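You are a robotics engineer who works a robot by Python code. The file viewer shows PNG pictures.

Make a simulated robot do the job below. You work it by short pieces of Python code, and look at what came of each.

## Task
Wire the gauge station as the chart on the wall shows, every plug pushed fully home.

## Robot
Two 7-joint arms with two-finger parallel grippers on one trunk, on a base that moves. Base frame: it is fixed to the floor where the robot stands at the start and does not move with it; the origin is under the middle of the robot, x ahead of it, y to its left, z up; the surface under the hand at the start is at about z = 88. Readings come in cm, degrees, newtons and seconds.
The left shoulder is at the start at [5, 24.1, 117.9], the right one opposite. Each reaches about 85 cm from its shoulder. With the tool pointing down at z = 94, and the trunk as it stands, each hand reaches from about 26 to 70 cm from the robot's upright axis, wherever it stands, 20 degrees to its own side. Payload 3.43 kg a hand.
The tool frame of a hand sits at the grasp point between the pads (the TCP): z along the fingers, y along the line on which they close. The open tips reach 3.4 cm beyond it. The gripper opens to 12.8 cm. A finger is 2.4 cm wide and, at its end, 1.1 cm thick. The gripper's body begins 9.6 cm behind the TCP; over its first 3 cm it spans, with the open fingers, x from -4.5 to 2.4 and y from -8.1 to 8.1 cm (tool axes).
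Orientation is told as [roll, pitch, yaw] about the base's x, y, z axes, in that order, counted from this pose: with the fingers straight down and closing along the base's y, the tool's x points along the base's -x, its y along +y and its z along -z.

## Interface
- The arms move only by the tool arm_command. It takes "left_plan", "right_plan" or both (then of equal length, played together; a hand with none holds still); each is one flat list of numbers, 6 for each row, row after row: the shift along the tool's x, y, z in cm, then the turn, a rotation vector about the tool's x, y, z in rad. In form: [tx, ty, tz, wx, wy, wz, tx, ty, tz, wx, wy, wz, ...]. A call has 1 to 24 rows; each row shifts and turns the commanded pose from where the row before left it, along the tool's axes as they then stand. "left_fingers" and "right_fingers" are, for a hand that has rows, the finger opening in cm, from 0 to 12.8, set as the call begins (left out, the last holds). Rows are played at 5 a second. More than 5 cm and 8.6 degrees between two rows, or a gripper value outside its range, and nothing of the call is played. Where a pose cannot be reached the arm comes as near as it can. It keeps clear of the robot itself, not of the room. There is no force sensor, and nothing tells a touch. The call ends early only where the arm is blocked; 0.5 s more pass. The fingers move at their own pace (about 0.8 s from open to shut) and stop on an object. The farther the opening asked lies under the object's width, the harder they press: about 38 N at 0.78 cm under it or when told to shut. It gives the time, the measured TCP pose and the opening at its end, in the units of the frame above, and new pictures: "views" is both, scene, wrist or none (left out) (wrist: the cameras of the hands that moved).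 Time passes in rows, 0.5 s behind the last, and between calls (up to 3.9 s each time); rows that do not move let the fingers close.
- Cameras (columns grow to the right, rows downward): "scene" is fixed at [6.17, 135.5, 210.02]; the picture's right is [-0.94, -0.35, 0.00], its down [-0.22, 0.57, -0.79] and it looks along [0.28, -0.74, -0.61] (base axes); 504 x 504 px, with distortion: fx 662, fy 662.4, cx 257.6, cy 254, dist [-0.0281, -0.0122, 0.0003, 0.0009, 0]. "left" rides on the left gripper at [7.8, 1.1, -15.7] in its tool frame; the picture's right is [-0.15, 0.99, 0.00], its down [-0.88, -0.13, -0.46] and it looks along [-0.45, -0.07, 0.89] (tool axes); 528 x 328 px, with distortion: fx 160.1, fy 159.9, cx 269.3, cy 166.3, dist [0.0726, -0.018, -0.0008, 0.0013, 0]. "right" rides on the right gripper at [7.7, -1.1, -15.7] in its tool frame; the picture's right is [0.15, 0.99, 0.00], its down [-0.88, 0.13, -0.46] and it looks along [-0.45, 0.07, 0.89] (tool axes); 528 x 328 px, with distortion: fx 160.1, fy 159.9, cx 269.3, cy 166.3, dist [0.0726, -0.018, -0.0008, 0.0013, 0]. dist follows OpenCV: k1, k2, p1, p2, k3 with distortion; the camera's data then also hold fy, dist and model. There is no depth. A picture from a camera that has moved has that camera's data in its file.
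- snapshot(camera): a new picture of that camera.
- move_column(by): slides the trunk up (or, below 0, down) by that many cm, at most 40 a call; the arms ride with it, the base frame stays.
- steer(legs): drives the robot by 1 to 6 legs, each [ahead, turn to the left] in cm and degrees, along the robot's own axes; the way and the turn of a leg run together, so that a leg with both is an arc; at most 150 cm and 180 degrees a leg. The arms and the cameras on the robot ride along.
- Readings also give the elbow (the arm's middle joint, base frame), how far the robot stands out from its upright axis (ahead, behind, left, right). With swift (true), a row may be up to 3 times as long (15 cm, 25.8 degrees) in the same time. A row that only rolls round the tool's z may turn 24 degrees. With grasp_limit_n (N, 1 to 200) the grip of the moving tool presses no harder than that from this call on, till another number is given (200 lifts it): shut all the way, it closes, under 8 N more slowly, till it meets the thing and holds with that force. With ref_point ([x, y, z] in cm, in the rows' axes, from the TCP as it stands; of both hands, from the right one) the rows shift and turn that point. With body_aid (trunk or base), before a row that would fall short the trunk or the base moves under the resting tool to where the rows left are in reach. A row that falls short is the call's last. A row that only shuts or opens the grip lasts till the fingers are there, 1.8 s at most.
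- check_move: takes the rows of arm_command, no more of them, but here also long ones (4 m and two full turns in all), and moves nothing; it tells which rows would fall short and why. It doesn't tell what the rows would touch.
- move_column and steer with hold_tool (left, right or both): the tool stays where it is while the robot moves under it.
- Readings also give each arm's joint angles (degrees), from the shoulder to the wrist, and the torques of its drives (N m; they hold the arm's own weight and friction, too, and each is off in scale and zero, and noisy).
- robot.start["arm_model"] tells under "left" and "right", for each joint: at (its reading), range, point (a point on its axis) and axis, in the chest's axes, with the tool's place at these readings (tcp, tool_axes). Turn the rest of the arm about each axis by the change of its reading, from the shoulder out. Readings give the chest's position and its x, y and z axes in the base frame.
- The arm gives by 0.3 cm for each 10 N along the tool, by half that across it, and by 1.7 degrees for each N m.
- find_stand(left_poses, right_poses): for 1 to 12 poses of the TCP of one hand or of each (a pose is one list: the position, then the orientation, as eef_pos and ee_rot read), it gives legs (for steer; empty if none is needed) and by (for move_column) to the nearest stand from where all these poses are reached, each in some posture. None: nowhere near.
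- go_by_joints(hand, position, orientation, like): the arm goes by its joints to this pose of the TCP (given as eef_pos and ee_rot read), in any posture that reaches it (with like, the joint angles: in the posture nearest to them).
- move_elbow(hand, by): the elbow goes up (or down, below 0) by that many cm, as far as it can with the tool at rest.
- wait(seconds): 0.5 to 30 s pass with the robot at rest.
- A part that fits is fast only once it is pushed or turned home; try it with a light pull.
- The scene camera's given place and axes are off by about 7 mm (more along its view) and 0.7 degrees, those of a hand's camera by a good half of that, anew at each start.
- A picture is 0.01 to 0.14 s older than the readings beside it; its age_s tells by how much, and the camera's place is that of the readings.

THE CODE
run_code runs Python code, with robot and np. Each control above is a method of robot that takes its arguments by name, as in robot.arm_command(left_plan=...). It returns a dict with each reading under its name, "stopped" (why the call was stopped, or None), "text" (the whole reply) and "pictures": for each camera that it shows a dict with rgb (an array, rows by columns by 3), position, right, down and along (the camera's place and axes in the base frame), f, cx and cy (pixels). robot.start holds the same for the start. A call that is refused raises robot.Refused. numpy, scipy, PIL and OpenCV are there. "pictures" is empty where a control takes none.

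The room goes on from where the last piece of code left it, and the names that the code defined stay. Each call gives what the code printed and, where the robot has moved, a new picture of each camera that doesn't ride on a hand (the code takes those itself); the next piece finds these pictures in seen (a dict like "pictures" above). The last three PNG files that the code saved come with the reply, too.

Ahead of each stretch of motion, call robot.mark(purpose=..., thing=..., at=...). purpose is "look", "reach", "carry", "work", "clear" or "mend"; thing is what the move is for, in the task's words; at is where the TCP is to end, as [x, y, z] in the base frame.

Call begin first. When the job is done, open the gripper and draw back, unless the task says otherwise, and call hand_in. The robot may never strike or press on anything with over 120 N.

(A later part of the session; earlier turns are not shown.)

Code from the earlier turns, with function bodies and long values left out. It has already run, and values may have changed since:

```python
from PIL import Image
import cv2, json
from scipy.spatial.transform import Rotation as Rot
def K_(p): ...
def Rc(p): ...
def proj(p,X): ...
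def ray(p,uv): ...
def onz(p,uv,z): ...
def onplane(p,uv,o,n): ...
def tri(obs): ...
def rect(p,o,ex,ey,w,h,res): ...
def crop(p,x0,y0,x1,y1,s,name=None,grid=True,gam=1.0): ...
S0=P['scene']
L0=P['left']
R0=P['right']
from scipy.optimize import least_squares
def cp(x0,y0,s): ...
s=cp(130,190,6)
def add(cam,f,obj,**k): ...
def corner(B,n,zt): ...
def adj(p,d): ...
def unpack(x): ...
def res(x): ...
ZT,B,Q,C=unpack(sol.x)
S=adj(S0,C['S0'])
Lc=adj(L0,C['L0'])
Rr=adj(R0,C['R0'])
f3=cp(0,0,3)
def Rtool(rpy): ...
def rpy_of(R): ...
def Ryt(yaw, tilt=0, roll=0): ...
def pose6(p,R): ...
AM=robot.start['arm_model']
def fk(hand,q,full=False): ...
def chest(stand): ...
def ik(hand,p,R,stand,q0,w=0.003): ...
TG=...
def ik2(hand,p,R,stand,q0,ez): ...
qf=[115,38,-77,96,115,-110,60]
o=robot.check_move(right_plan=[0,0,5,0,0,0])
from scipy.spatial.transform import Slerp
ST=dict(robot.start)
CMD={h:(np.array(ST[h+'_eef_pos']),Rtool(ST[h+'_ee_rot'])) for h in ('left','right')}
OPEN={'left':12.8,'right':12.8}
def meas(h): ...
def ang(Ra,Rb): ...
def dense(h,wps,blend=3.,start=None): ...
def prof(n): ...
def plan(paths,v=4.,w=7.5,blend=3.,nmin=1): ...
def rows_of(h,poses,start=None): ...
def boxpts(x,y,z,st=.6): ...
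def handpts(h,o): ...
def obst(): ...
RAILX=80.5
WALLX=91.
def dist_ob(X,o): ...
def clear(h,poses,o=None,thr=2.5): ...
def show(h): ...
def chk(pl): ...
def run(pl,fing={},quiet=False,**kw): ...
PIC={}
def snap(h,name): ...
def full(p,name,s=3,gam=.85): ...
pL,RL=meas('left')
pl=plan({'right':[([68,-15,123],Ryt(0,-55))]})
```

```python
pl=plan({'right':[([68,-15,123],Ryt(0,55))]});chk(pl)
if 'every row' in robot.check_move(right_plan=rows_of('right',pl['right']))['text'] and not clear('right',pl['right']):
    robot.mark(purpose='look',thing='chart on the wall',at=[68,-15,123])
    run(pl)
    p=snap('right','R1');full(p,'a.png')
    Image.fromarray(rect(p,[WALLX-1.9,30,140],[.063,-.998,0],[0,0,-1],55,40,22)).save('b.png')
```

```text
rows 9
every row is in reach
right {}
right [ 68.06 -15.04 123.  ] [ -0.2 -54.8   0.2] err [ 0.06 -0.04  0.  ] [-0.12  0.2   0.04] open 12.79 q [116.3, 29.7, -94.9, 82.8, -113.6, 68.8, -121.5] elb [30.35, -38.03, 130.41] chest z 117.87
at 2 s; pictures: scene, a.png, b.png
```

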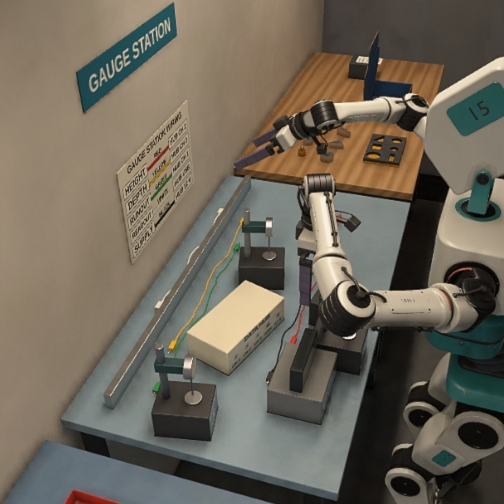

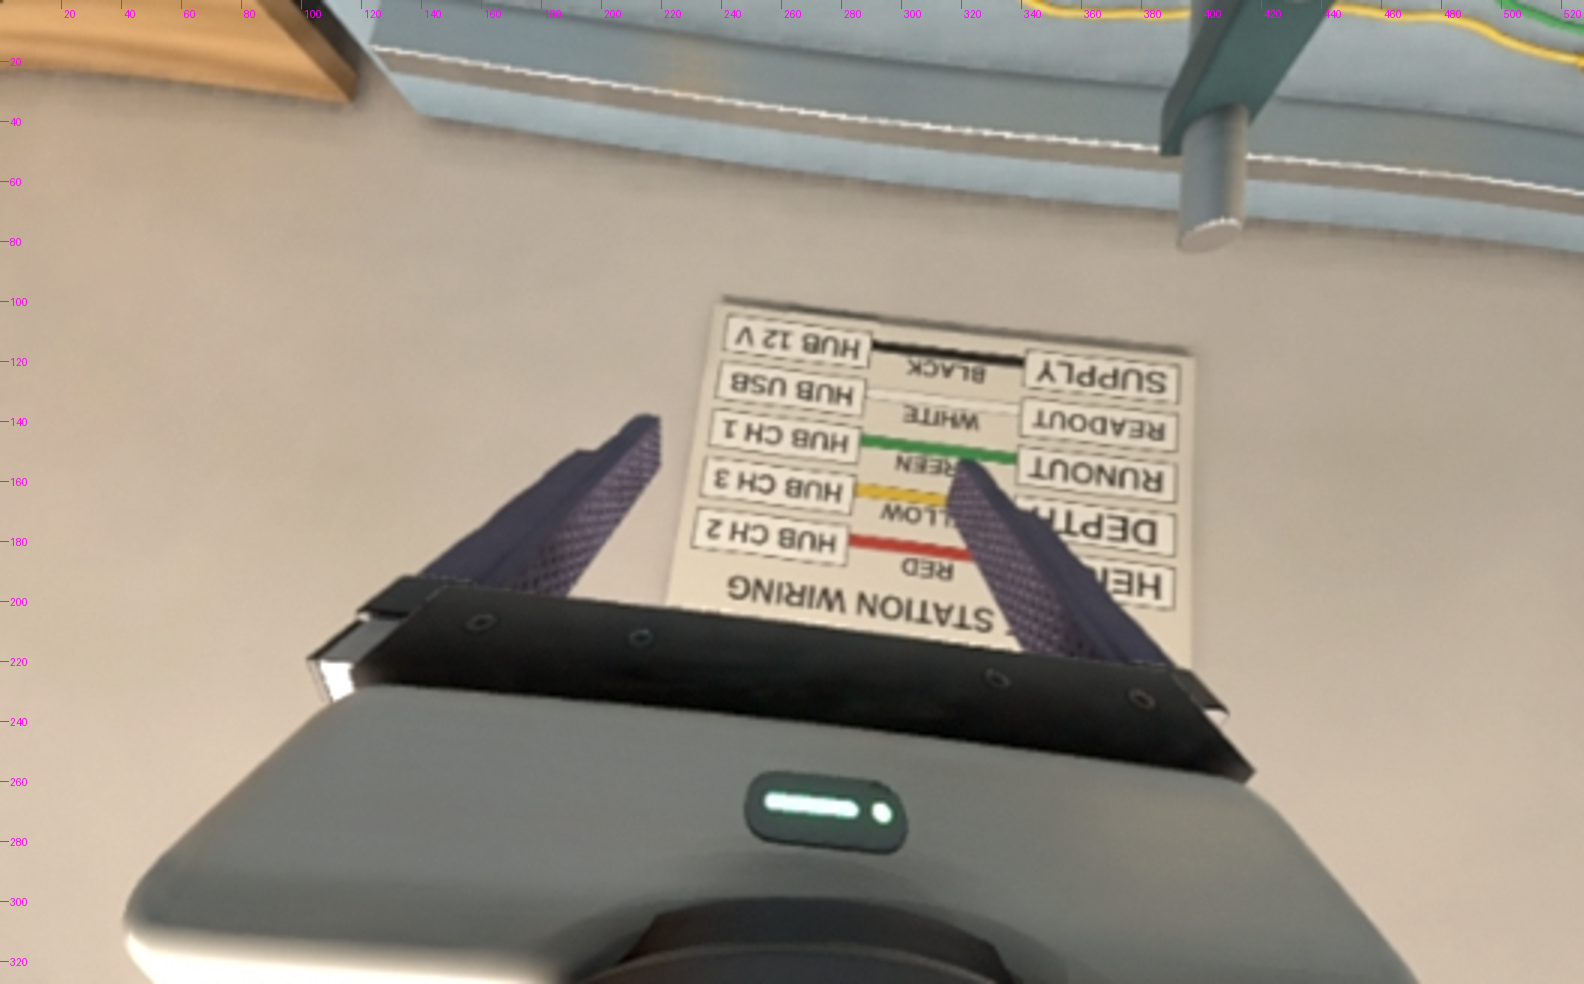

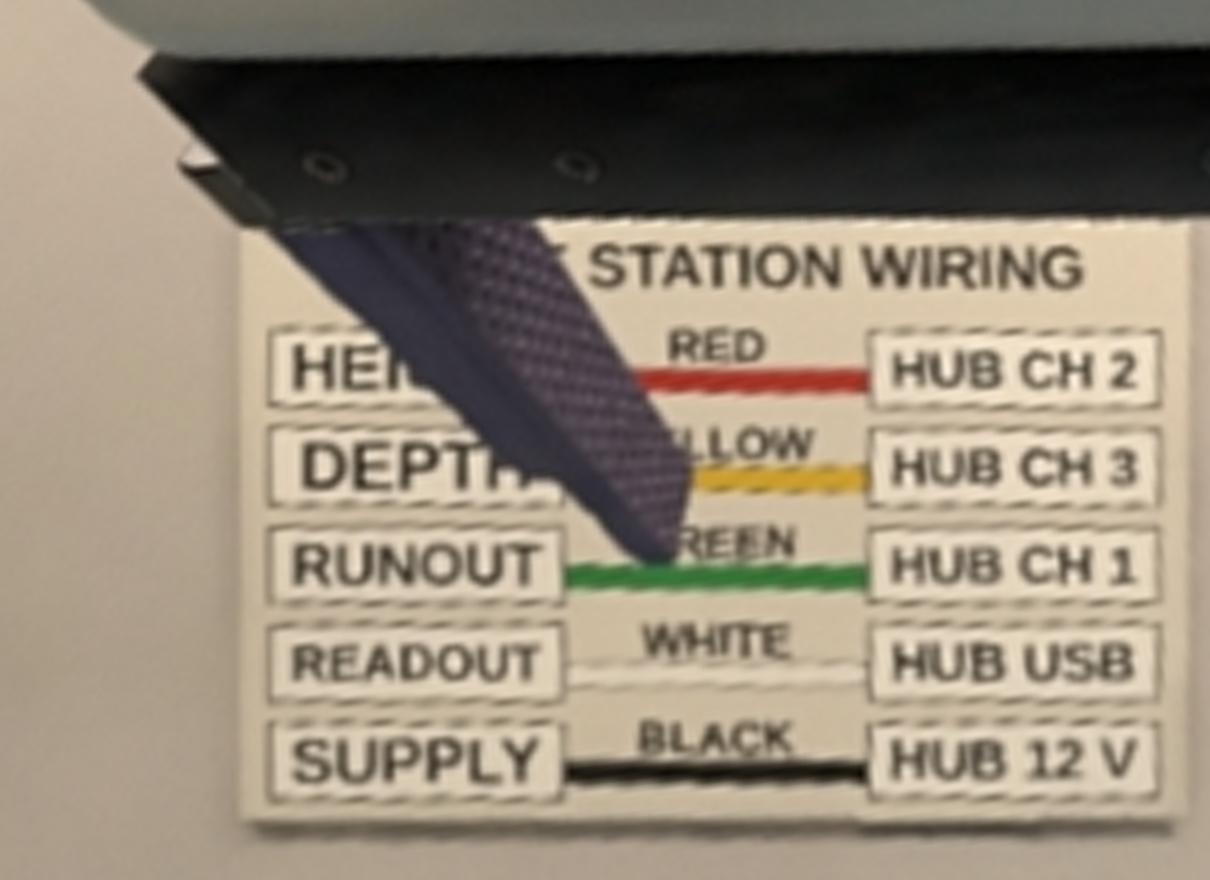

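```python
R1=adj(PIC['R1'],C['R0'])
print(tri([(S,f3(396,792)),(R1,f3(1197,356))]));print(tri([(S,f3(582,552)),(R1,f3(714,302))]))
print('table BR',onz(R1,f3(417,113),ZT),'rail',tri([(S,f3(752,531)),(R1,f3(372,46))]),'post',tri([(S,s(701,120)),(R1,f3(1210,236))]))
def tcp_for(pt,yaw,tilt,roll=0,zc=3.0,xc=0):
    R=Ryt(yaw,tilt,roll);return np.array(pt,float)-R@[xc,0,zc],R
def sock(n):
    if n in ('CH1','CH2','CH3','USB','V12'):
        b=B['hub'];off={'CH1':9.2,'CH2':4.6,'CH3':0,'USB':-4.6,'V12':-9.2}[n]
    else: b=B[n];off=0
    t=np.radians(b[2]);u=np.array([np.cos(t),np.sin(t),0]);v=np.array([-np.sin(t),np.cos(t),0])
    return np.array([b[0],b[1],ZT+3.95])+off*v,b[2],u
for tilt in (0,10,15,20):
    print(tilt,'rL',clear('left',[tcp_for([44.5,18.3,ZT+.6],93,tilt,zc=2.8)],2.6))
    for n,h in (('CH2','left'),('hei','right'),('V12','left'),('V12','right'),('USB','right'),('CH3','right'),('CH1','right')):
        p,yaw,u=sock(n);print('   ',n,h,clear(h,[tcp_for(p-u*d,yaw,tilt,zc=2.8) for d in (1.7,3.6)],1.4,1.8))
```

```text
(array([ 89.85,  19.28, 102.02]), [array([-0.2, -0.2]), array([ 0.2, -0.3])])
(array([ 92.69, -24.27, 101.82]), [array([-0.3, -1.1]), array([ 0.6, -1.2])])
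table BR [ 95.24 -54.22  87.65] rail (array([ 83.  , -47.63,  93.34]), [array([-0.3, -0.9]), array([ 0.2, -1.8])]) post (array([ 65.42,  -2.03, 111.72]), [array([-0.8, -0.9]), array([ 2.6, -3.4])])
0 rL {('finger', 'dep'): (2.47, 0), ('finger', 'table'): (-0.0, 0), ('body', 'deppost'): (-0.28, 0), ('body', 'deparm'): (-0.48, 0)}
    CH2 left {('finger', 'hub'): (0.5, 0)}
    hei right {('finger', 'hei'): (0.5, 0), ('body', 'heidial'): (0.2, 0)}
    V12 left {('finger', 'hub'): (0.5, 0), ('cam', 'deppost'): (-0.31, 1), ('cam', 'deparm'): (1.55, 1)}
    V12 right {('finger', 'hub'): (0.5, 0), ('cam', 'deppost'): (0.05, 1), ('cam', 'deparm'): (1.55, 1)}
    USB right {('finger', 'hub'): (0.5, 0), ('cam', 'deppost'): (-0.14, 1), ('cam', 'deparm'): (1.55, 1)}
    CH3 right {('finger', 'hub'): (0.5, 0)}
    CH1 right {('finger', 'hub'): (0.5, 0)}
10 rL {('finger', 'dep'): (2.44, 0), ('finger', 'table'): (-0.2, 0), ('body', 'deppost'): (0.22, 0), ('body', 'deparm'): (0.76, 0)}
    CH2 left {('finger', 'hub'): (0.41, 0)}
    hei right {('finger', 'hei'): (0.41, 0)}
    V12 left {('finger', 'hub'): (0.41, 0), ('cam', 'deppost'): (-0.68, 0), ('cam', 'deparm'): (-0.52, 1)}
    V12 right {('finger', 'hub'): (0.41, 0), ('cam', 'deppost'): (-0.37, 1), ('cam', 'deparm'): (-0.52, 1)}
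    USB right {('finger', 'hub'): (0.41, 0), ('cam', 'deppost'): (-0.71, 0), ('cam', 'deparm'): (-0.52, 1)}
    CH3 right {('finger', 'hub'): (0.41, 0)}
    CH1 right {('finger', 'hub'): (0.41, 0)}
15 rL {('finger', 'dep'): (2.43, 0), ('finger', 'table'): (-0.29, 0), ('body', 'deppost'): (1.32, 0), ('body', 'deparm'): (2.04, 0)}
    CH2 left {('finger', 'hub'): (0.39, 0)}
    hei right {('finger', 'hei'): (0.39, 0)}
    V12 left {('finger', 'hub'): (0.39, 0), ('cam', 'deppost'): (-0.69, 0), ('cam', 'deparm'): (-1.02, 1), ('wrist', 'deppost'): (1.18, 1), ('cam', 'depdial'): (0.46, 1)}
    V12 right {('finger', 'hub'): (0.39, 0), ('cam', 'deppost'): (-0.65, 1), ('cam', 'deparm'): (-1.09, 1), ('wrist', 'deppost'): (1.18, 1), ('cam', 'depdial'): (0.2, 1)}
    USB right {('finger', 'hub'): (0.39, 0), ('cam', 'deppost'): (-0.76, 1), ('cam', 'deparm'): (-1.05, 1), ('wrist', 'deppost'): (1.17, 1), ('cam', 'depdial'): (1.16, 1)}
    CH3 right {('finger', 'hub'): (0.39, 0)}
    CH1 right {('finger', 'hub'): (0.39, 0)}
20 rL {('finger', 'dep'): (2.43, 0), ('finger', 'table'): (-0.37, 0), ('body', 'deppost'): (2.42, 0)}
    CH2 left {('finger', 'hub'): (0.37, 0)}
    hei right {('finger', 'hei'): (0.37, 0)}
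    V12 left {('finger', 'hub'): (0.37, 0), ('wrist', 'deppost'): (-0.35, 1), ('cam', 'deppost'): (-0.66, 0), ('cam', 'depdial'): (-0.97, 1), ('cam', 'deparm'): (-1.03, 1), ('body', 'deppost'): (1.31, 1), ('body', 'deparm'): (1.36, 1), ('wrist', 'deparm'): (0.56, 1)}
    V12 right {('finger', 'hub'): (0.37, 0), ('wrist', 'deppost'): (-0.35, 1), ('cam', 'deppost'): (-0.64, 1), ('cam', 'depdial'): (-0.89, 1), ('cam', 'deparm'): (-1.09, 1), ('body', 'deppost'): (1.31, 1), ('body', 'deparm'): (1.36, 1), ('wrist', 'deparm'): (0.56, 1)}
    USB right {('finger', 'hub'): (0.37, 0), ('wrist', 'deppost'): (-0.29, 1), ('cam', 'deppost'): (-0.78, 0), ('cam', 'depdial'): (-0.34, 1), ('cam', 'deparm'): (-1.03, 1), ('body', 'deppost'): (1.31, 1), ('body', 'deparm'): (1.34, 1), ('wrist', 'deparm'): (0.54, 1)}
    CH3 right {('finger', 'hub'): (0.37, 0), ('body', 'deppost'): (1.46, 1), ('body', 'deparm'): (1.49, 1)}
    CH1 right {('finger', 'hub'): (0.37, 0)}
at 2 s; pictures: none, as the robot has not moved
```

```python
WALLX=91.1
gl=tcp_for([44.5,18.0,ZT+6.5],93,17,zc=2.8);gr=tcp_for([48.9,-39.8,ZT+6.5],-88,17,zc=2.8)
pl=plan({'left':[([47,16,113],Ryt(35,6)),([46.5,15.5,105],Ryt(88,17)),gl],'right':[([54,-32,110],Ryt(-55,30)),gr]})
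OPEN['left']=OPEN['right']=3.2
chk(pl);print(clear('left',pl['left'][:5],12.8))
```

```text
rows 16
every row is in reach
left {('finger', 'deppost'): (1.53, 0), ('finger', 'deparm'): (2.42, 0), ('body', 'deppost'): (2.06, 15), ('body', 'deparm'): (1.96, 15), ('finger', 'dep'): (2.38, 15)}
right {}
{}
at 2 s; pictures: scene
```

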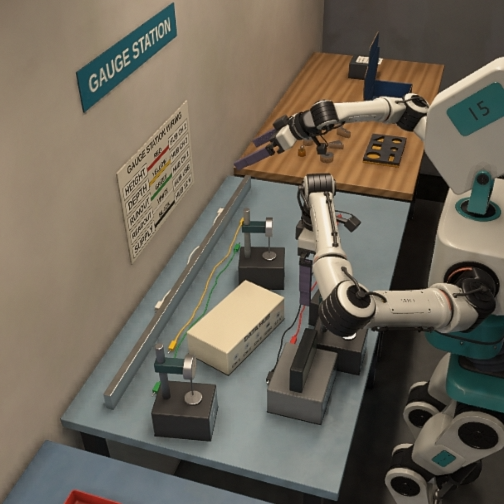

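```python
def stand():
    c=ST['chest position'];ax=np.array(ST['chest axes'])[0];return [c[0],c[1],np.degrees(np.arctan2(ax[1],ax[0])),c[2]]
def armclear(h,q=None,st=None):
    st=st or stand();o,Rb=chest(st);pts=[Rb@p+o for p in fk(h,ST[h+'_joint angles'] if q is None else q,True)[2]]
    out={}
    for nm,a_,b_,r in (('upper',pts[1],pts[3],5.),('fore',pts[3],pts[5],3.8)):
        X=a_+np.linspace(0,1,25)[:,None]*(b_-a_)
        for n,ob in obst().items():
            d=dist_ob(X,ob)-r
            if d<5: out[(nm,n)]=round(float(d),1)
    return out
def predict(h,poses):
    q=np.array(ST[h+'_joint angles']);worst={}
    for p,R in poses:
        q,e,el=ik(h,p,R,stand(),q)
        for k,d in armclear(h,q).items(): worst[k]=min(d,worst.get(k,9))
    print('pred',h,np.round(q),round(e,2),np.round(el),worst)
for h in pl: predict(h,pl[h])
robot.mark(purpose='reach',thing='plugs of the red lead',at=list(map(float,gl[0])))
run(pl,{'left':3.2,'right':3.2})
print(armclear('left'),armclear('right'))
full(snap('left','L2'),'a.png');full(snap('right','R2'),'b.png')
```

```text
pred left [ 107.   28. -109.  100.   98.  -93.  162.] 0.0 [ 32.  37. 126.] {}
pred right [ 102.   56. -104.   94.  -97.   95.  -55.] 0.0 [ 24. -49. 121.] {}
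left [44.49 17.02 96.7 ] [ -0.1 -17.3  92.7] err [-0.05 -0.16 -0.13] [ 0.3  -0.08 -0.33] open 3.23 q [107.2, 27.4, -109.2, 100.5, 97.9, -93.1, 162.3] elb [32.19, 36.54, 125.64] chest z 117.87
right [ 48.84 -39.01  96.99] [  0.1 -17.  -88.2] err [-0.03 -0.03  0.16] [ 0.   -0.1  -0.17] open 3.24 q [100.5, 56.1, -101.3, 94.4, -98.3, 96.8, -54.7] elb [23.61, -48.86, 121.0] chest z 117.87
{} {}
at 6 s; pictures: scene, a.png, b.png
```

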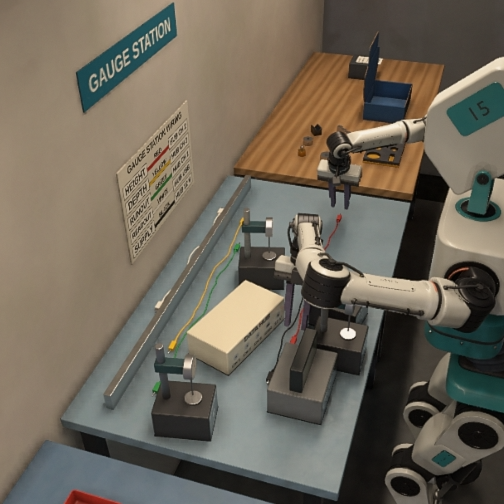

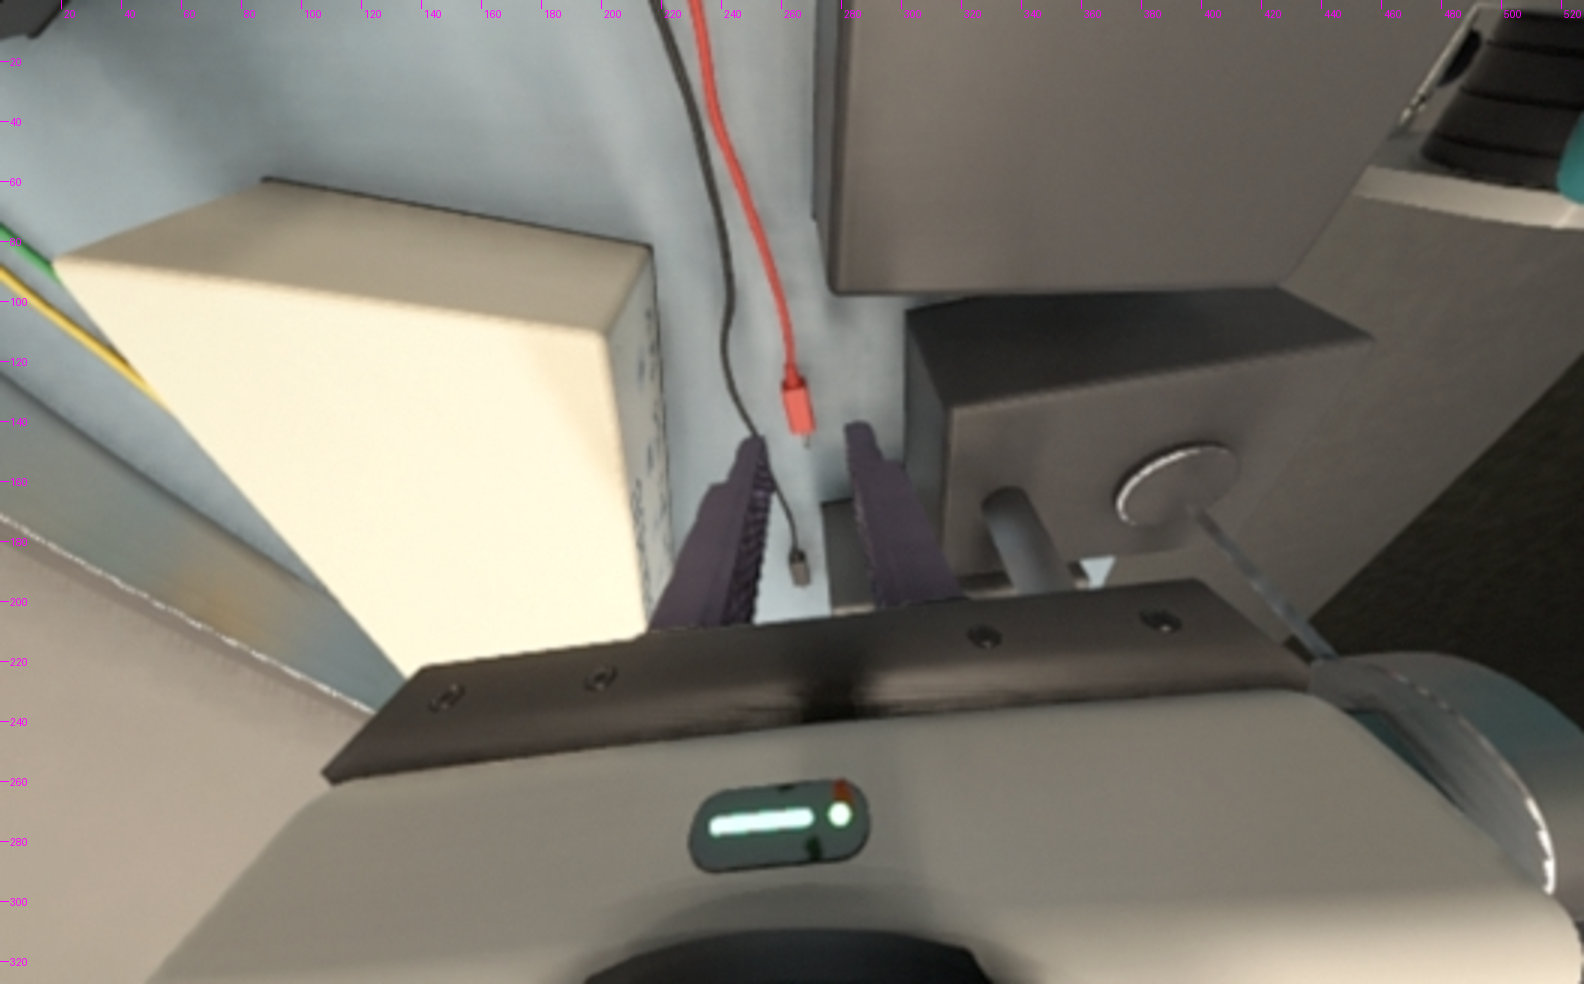

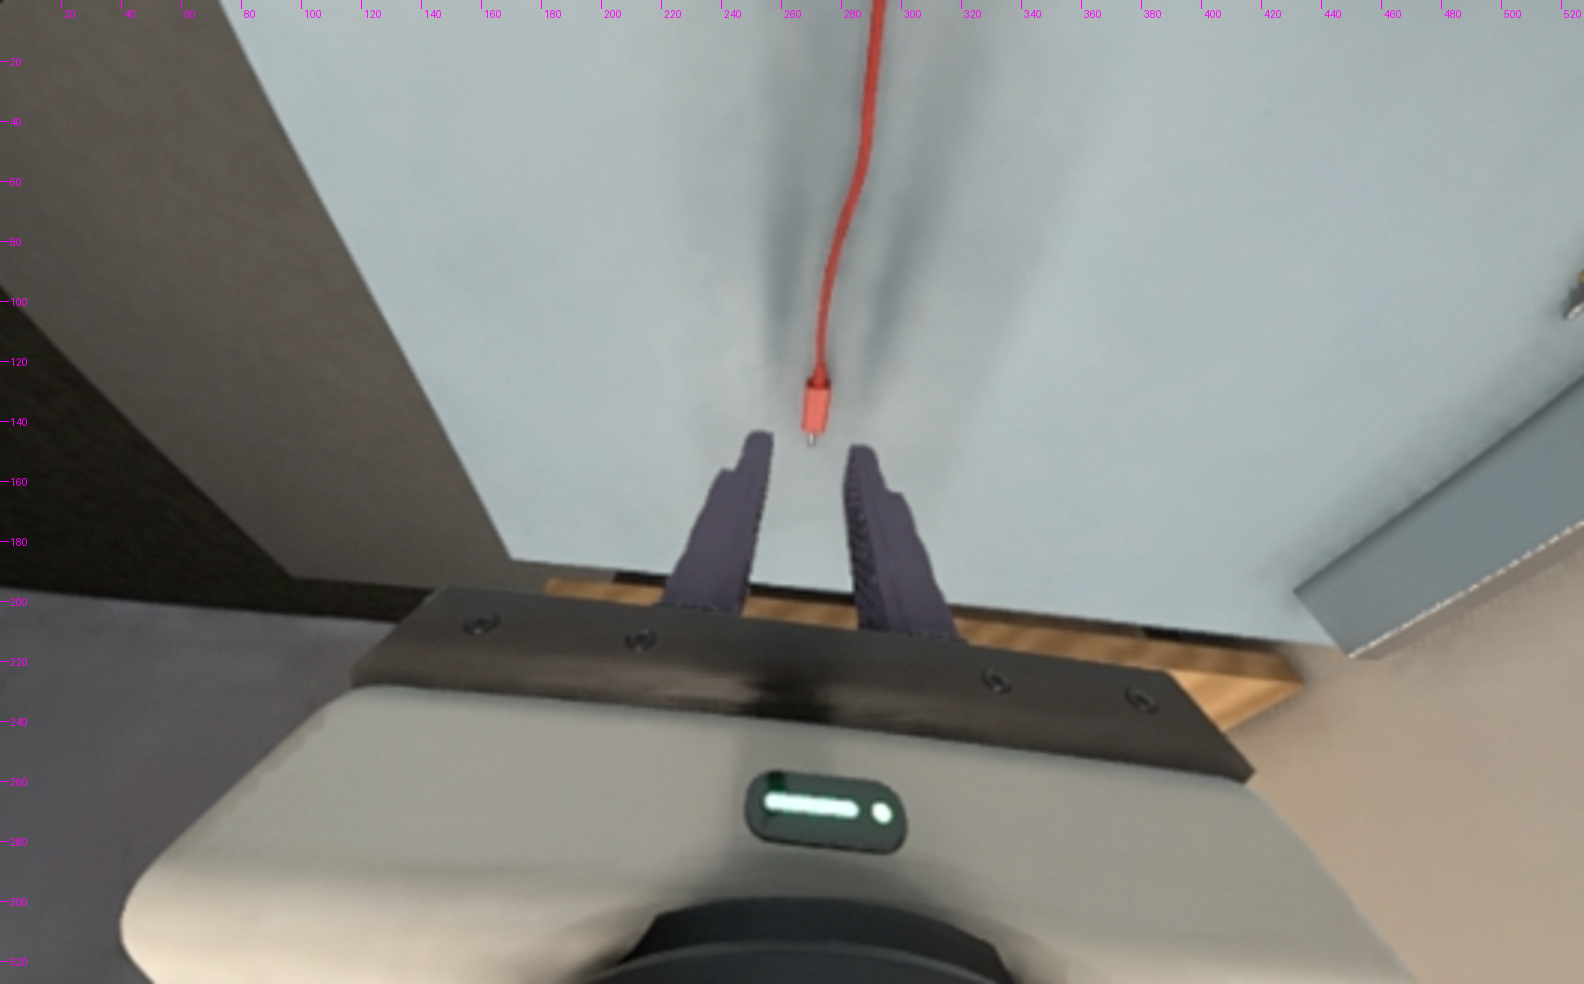

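```python
def side(ims,name):
    W=sum(i.width for i in ims);Hh=max(i.height for i in ims);o=Image.new('RGB',(W,Hh));x=0
    for i in ims:o.paste(i,(x,0));x+=i.width
    o.save(name)
side([crop(PIC['L2'],230,110,310,210,10,gam=.7),crop(PIC['R2'],230,110,310,210,10,gam=.7)],'a.png')
side([crop(L0,180,135,240,195,8,gam=.7),crop(L0,305,120,365,180,8,gam=.7),crop(PIC['R1'],175,125,235,185,8,gam=.7),crop(PIC['R1'],300,140,360,200,8,gam=.7)],'b.png')
for n in ('L2','R2'):
    p=PIC[n];t,R=p['tcp'];print(R.T@(p['position']-t),(Rc(p)@R).round(4).tolist())
```

```text
[  7.67   1.35 -15.71] [[-0.145, 0.9894, 0.0001], [-0.8816, -0.1292, -0.454], [-0.4492, -0.0659, 0.891]]
[  7.95  -1.1  -15.89] [[0.1453, 0.9894, -0.001], [-0.8803, 0.1288, -0.4566], [-0.4516, 0.0672, 0.8897]]
at 6 s; pictures: a.png, b.png
```

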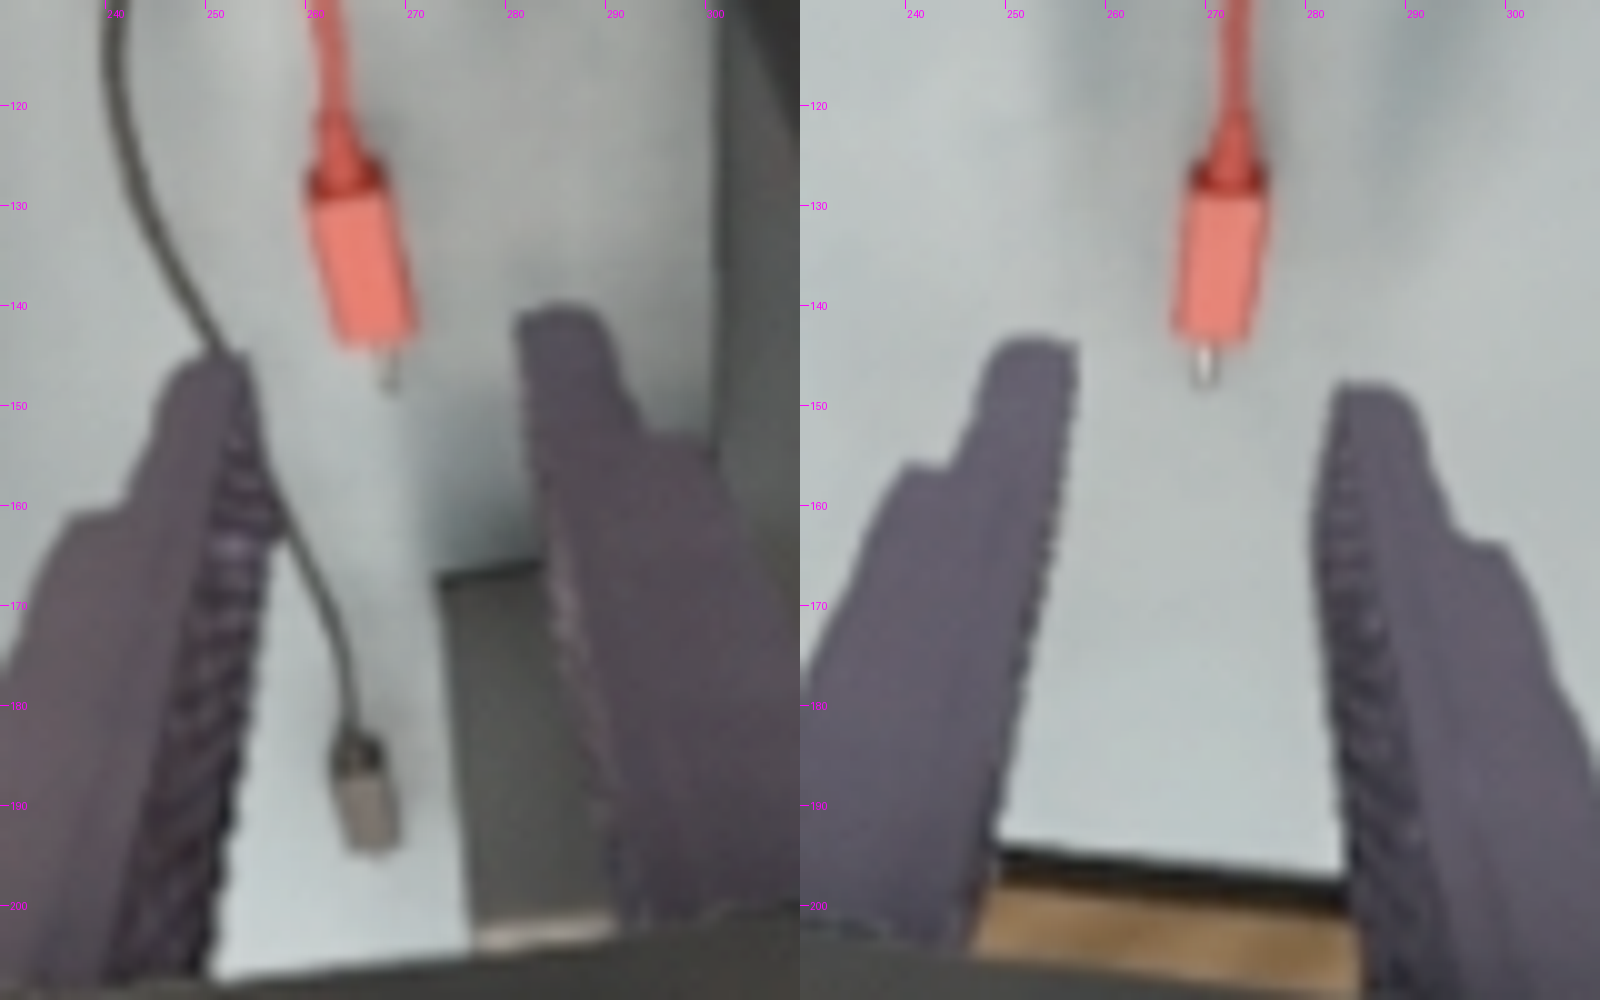

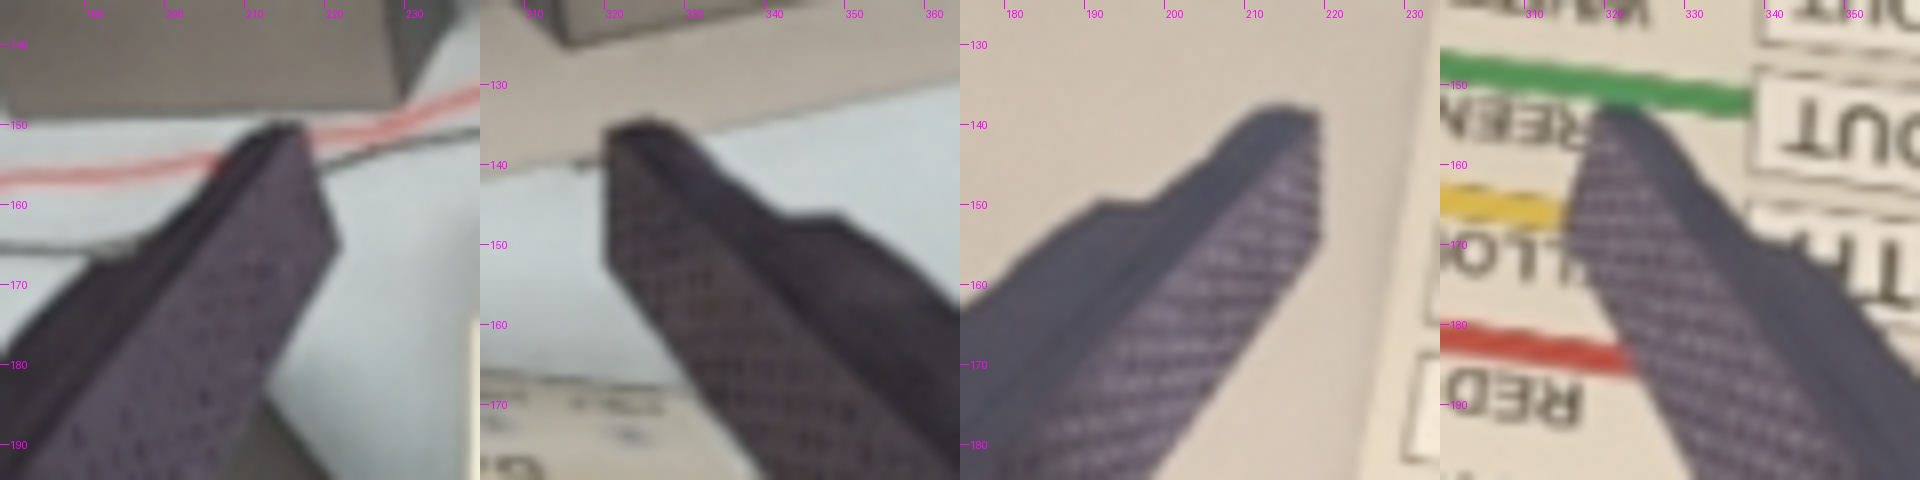

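```python
L0=dict(L0);R0=dict(R0)
for p,h in ((L0,'left'),(R0,'right')):
    p['hand']=h;p['tcp']=(np.array(robot.start[h+'_eef_pos']),Rtool(robot.start[h+'_ee_rot']));p['cmd']=p['tcp'];p['open']=12.78
PIC['L0']=L0;PIC['R0']=R0
snap('left','L2b');snap('right','R2b')
for n in ('L0','L2','L2b','R0','R1','R2','R2b'):
    p=PIC[n]
    for k in ('tcp','cmd'):
        t,R=p[k];print(n,k,R.T@(p['position']-t),Rot.from_matrix(Rc(p)@R).as_euler('xyz',degrees=True))
print(np.abs(PIC['L2']['rgb'].astype(int)-PIC['L2b']['rgb']).mean())
for h in ('left','right'):
    o,Rb=chest(stand());pt,Rt=fk(h,ST[h+'_joint angles']);print(h,Rb@pt+o,rpy_of(Rb@Rt),CMD[h][0],rpy_of(CMD[h][1]))
print(ST['text'])
```

```text
L0 tcp [  7.93   1.09 -15.59] [ -4.11  26.8  -99.45]
L0 cmd [  7.93   1.09 -15.59] [ -4.11  26.8  -99.45]
L2 tcp [  7.67   1.35 -15.71] [ -4.23  26.69 -99.34]
L2 cmd [  7.94   1.5  -15.59] [ -4.57  26.97 -99.69]
L2b tcp [  7.67   1.35 -15.71] [ -4.23  26.69 -99.34]
L2b cmd [  7.94   1.5  -15.59] [ -4.57  26.97 -99.69]
R0 tcp [  7.75  -1.16 -15.71] [  4.23  26.67 -80.45]
R0 cmd [  7.75  -1.16 -15.71] [  4.23  26.67 -80.45]
R1 tcp [  7.88  -1.02 -15.8 ] [  4.44  26.91 -80.44]
R1 cmd [  7.79  -1.07 -15.78] [  4.45  26.7  -80.33]
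R2 tcp [  7.95  -1.1  -15.89] [  4.32  26.85 -80.63]
R2 cmd [  7.88  -1.12 -16.04] [  4.27  26.86 -80.84]
R2b tcp [  7.95  -1.1  -15.89] [  4.32  26.85 -80.63]
R2b cmd [  7.88  -1.12 -16.04] [  4.27  26.86 -80.84]
6.908858016136979
left [44.27 17.05 96.64] [ -0.1  -17.28  92.85] [44.54 17.18 96.83] [  0. -17.  93.]
right [ 48.86 -38.95  96.99] [  0.18 -17.   -88.22] [ 48.87 -38.98  96.83] [  0. -17. -88.]
t: 6.0
left_eef_pos: [44.49, 17.02, 96.7]
left_ee_rot: [-0.1, -17.3, 92.7]
left_opening: 3.23
left_joint angles: [107.2, 27.4, -109.2, 100.5, 97.9, -93.1, 162.3]
left_joint torques: [16.27, 0.27, 7.66, -1.9, -0.27, -0.36, -0.11]
left_elbow: [32.19, 36.54, 125.64]
right_eef_pos: [48.84, -39.01, 96.99]
right_ee_rot: [0.1, -17.0, -88.2]
right_opening: 3.24
right_joint angles: [100.5, 56.1, -101.3, 94.4, -98.3, 96.8, -54.7]
right_joint torques: [12.61, -1.45, 6.27, 0.09, -0.27, 0.25, 0.01]
right_elbow: [23.61, -48.86, 121.0]
left joints allow a turn about the tool's z of: [330.0, -10.0]
right joints allow a turn about the tool's z of: [230.0, -110.0]
trunk travel left (down, up): [-35.0, 5.1]
robot x, y, heading: [-0.4, 0.22, -0.3]
stands out: [55.4, 28.0, 43.2, 55.4]
chest position: [-0.07, -0.01, 117.87]
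chest axes: [[1.0, 0.0, 0.0001], [0.0, 1.0, 0.0001], [-0.0001, -0.0001, 1.0]]
at 6 s; pictures: none, as the robot has not moved
```

```python
from scipy.ndimage import map_coordinates, gaussian_filter
from scipy.sparse import lil_matrix
def snap(h,name,n=6):
    ps=[robot.snapshot(camera=h)['pictures'][h] for _ in range(n)];p=dict(ps[-1]);p['hand']=h
    p['f32']=np.mean([q['rgb'].astype(np.float32) for q in ps],0);p['rgb']=np.clip(p['f32']+.5,0,255).astype(np.uint8)
    if h!='scene': p['tcp']=meas(h);p['cmd']=CMD[h];p['open']=ST[h+'_opening'];p['q']=ST[h+'_joint angles'];p['stand']=stand()
    PIC[name]=p;return p
snap('left','L2');snap('right','R2');del PIC['L2b'],PIC['R2b']
NOM={'left':(np.array([7.8,1.13,-15.68]),Rot.from_euler('xyz',[-4.25,26.78,-99.42],degrees=True).as_matrix()),
     'right':(np.array([7.78,-1.11,-15.72]),Rot.from_euler('xyz',[4.27,26.78,-80.55],degrees=True).as_matrix())}
HE={'left':np.zeros(6),'right':np.zeros(6)};DP={}
def rv(d): return cv2.Rodrigues(np.radians(np.array(d,float)))[0]
def toolpose0(p):
    if 'tp0' not in p:
        c,Rn=NOM[p['hand']];t1,R1_=p['tcp'];R2=Rc(p).T@Rn
        Rm=Rot.from_matrix([R1_,R2]).mean().as_matrix();p['tp0']=((t1+p['position']-Rm@c)/2,Rm)
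    return p['tp0']
def toolpose(n,d=None):
    t,R=toolpose0(PIC[n]);d=DP.get(n,np.zeros(6)) if d is None else d
    return t+d[:3],rv(d[3:])@R
def camtool(h,he=None):
    he=HE[h] if he is None else he;c,Rn=NOM[h];q={k:L0[k] for k in ('f','fy','cx','cy','dist')}
    q['position']=c+he[:3];q['right'],q['down'],q['along']=rv(he[3:])@Rn;return q
def cam(n,he=None,d=None):
    p=PIC[n];q=camtool(p['hand'],he);t,R=toolpose(n,d)
    for k in ('right','down','along'): q[k]=R@q[k]
    q['position']=t+R@q['position'];q['rgb']=p['rgb'];return q
def camT(n):
    q=camtool(PIC[n]['hand']);q['rgb']=PIC[n]['rgb'];return q
def Rc(p):
    M=np.array([p['right'],p['down'],p['along']],float)
    if abs(M[0]@M[0]-1)+abs(M[1]@M[1]-1)+abs(M[0]@M[1])<1e-9: return M
    u,s_,vt=np.linalg.svd(M); return u@vt
EDG=[('FLT','FRT'),('FLb','FRb'),('FLT','FLb'),('FRT','FRb'),('FLT','BLT'),('FRT','BRT'),('BLT','BRT'),('BLT','BLb'),('BRT','BRb'),('FLb','BLb'),('FRb','BRb'),('BLb','BRb')]
def rayhit(o,X,lo,hi):
    d=X-o;d=np.where(np.abs(d)<1e-9,1e-9,d);t0=(lo-o)/d;t1=(hi-o)/d
    a_=np.minimum(t0,t1).max(1);b_=np.maximum(t0,t1).min(1);return (a_<b_)&(a_<0.995)&(b_>0)
def visible(n,X,own=None):
    q=cam(n);vis=np.ones(len(X),bool)
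    for k,o in obst().items():
        if k in ('table','wall'): continue
        Rz=rv([0,0,o[2]]);org=np.array([o[0],o[1],ZT]);m=-.03 if k==own else .25
        vis&=~rayhit((q['position']-org)@Rz,(X-org)@Rz,np.array(o[3::2])-m,np.array(o[4::2])+m)
    t,R=toolpose(n);Xl=(X-t)@R;ol=(q['position']-t)@R;w=PIC[n]['open']/2
    for lo,hi in (([-1.6,w-.4,-9.6],[1.6,w+2.2,3.8]),([-1.6,-w-2.2,-9.6],[1.6,-w+.4,3.8]),([-2.6,-8.2,-15],[2.3,8.2,-8.2])):
        vis&=~rayhit(ol,Xl,np.array(lo),np.array(hi))
    return vis
EO={}
def edges(n,objs=None,rad=2.0,thr=5):
    q=cam(n);im=PIC[n].get('f32',PIC[n]['rgb'].astype(np.float32));out=[]
    for o in objs or B:
        for e in EDG:
            if o=='disp' and not (e[0][2]=='T' and e[1][2]=='T'): continue
            A,Bb=corner(B[o],e[0],ZT),corner(B[o],e[1],ZT);Lg=np.linalg.norm(Bb-A);m=int(Lg/.9)
            ts=np.linspace(.7/Lg,1-.7/Lg,m);X=A+ts[:,None]*(Bb-A);uv=proj(q,X);uv2=proj(q,X+(Bb-A)/Lg*.1)
            ok=visible(n,X,o)&(uv[:,0]>6)&(uv[:,0]<521)&(uv[:,1]>6)&(uv[:,1]<321)&(np.linalg.norm(X-q['position'],axis=1)<55)
            Xc=(X-q['position'])@Rc(q).T;ok&=(Xc[:,2]>0)&(np.hypot(Xc[:,0],Xc[:,1])<1.45*Xc[:,2])
            for t,u,u2 in zip(ts[ok],uv[ok],uv2[ok]):
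                tg=(u2-u)/np.linalg.norm(u2-u);nr=np.array([-tg[1],tg[0]]);ss=np.arange(-rad-1.5,rad+1.51,.25)
                G=u+ss[:,None,None]*nr+np.arange(-1.5,1.6,1)[None,:,None]*tg
                pr=np.stack([map_coordinates(im[...,c_],[G[...,1],G[...,0]],order=1,mode='nearest').mean(1) for c_ in range(3)],1)
                g=np.linalg.norm(pr[6:]-pr[:-6],axis=1)/1.5/1.73;sm=ss[3:-3];i=g.argmax()
                if g[i]<thr or abs(sm[i])>rad: continue
                wgt=np.clip(g-.6*g[i],0,None)*(np.abs(sm-sm[i])<1.6)
                out.append((o,e,t,u+nr*(wgt@sm/wgt.sum()),nr))
    EO[n]=out;return len(out)
def overlay(n,name,s=3,reg=(0,0,528,328),pts=None):
    from PIL import ImageDraw
    im=crop(PIC[n],*reg,s,gam=.8);d=ImageDraw.Draw(im);q=cam(n);T=lambda u:((u[0]+.5-reg[0])*s,(u[1]+.5-reg[1])*s)
    for o,e,t,u,nr in EO.get(n,[]):
        x,y=T(u);d.ellipse([x-1.5,y-1.5,x+1.5,y+1.5],fill=(0,255,0))
        A,Bb=corner(B[o],e[0],ZT),corner(B[o],e[1],ZT);x,y=T(proj(q,A+t*(Bb-A))[0]);d.ellipse([x-1,y-1,x+1,y+1],fill=(255,0,0))
    if pts is not None:
        for u in proj(q,pts): x,y=T(u);d.line([x-4,y,x+4,y],fill=(0,255,255));d.line([x,y-4,x,y+4],fill=(0,255,255))
    if name: im.save(name)
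    return im
FO=[]
def fadd(n,f,lst):
    for sx,sy,uv in lst: FO.append((PIC[n]['hand'],sx,sy*PIC[n]['open']/2,np.array(f(*uv))))
fadd('L0',cp(180,135,8),[(1,-1,(303,125)),(-1,-1,(342,248))]);fadd('L0',cp(305,120,8),[(1,1,(124,130)),(-1,1,(124,262))])
fadd('R1',cp(175,125,8),[(1,-1,(360,112)),(-1,-1,(362,242))]);fadd('R1',cp(300,140,8),[(1,1,(154,106)),(-1,1,(123,232))])
fadd('L2',cp(230,110,10),[(1,-1,(246,352)),(-1,-1,(287,515)),(1,1,(513,316))]);fadd('R2',cp(230,110,10),[(1,-1,(278,343)),(1,1,(535,384)),(-1,1,(508,535))])
for h,sx,y,uv in FO: print(h,sx,y,proj(camtool(h),[1.2*sx,y,3.4])[0]-uv)
SC={'left':[(446,696),(600,677),(985,636),(1160,619)],'right':[(482,622),(640,637),(997,680),(1140,699)]}
ims=[[crop(PIC[n],int(u/3)-10,int(v/3)-10,int(u/3)+10,int(v/3)+10,16,grid=False,gam=.6) for u,v in SC[h]] for h,n in (('left','L2'),('right','R2'))]
Image.fromarray(np.vstack([np.hstack([np.array(i) for i in r]) for r in ims])).save('a.png')
for n in ('L0','L2','R0','R2'): print(edges(n,rad=3))
overlay('L2','b.png')
```

```text
left 1 -6.39 [0.86 1.23]
left -1 -6.39 [1.26 2.41]
left 1 6.39 [0.13 1.19]
left -1 6.39 [0.11 2.76]
right 1 -6.395 [-1.06 -1.82]
right -1 -6.395 [-1.29 -0.04]
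right 1 6.395 [ 1.54 -1.68]
right -1 6.395 [ 0.12 -0.86]
left 1 -1.615 [1.2  1.57]
left -1 -1.615 [0.47 2.25]
left 1 1.615 [0.07 1.55]
right 1 -1.62 [ 0.24 -1.44]
right 1 1.62 [ 0.16 -1.92]
right -1 1.62 [-0.52 -0.04]
307
129
156
0
at 6 s; pictures: a.png, b.png
```

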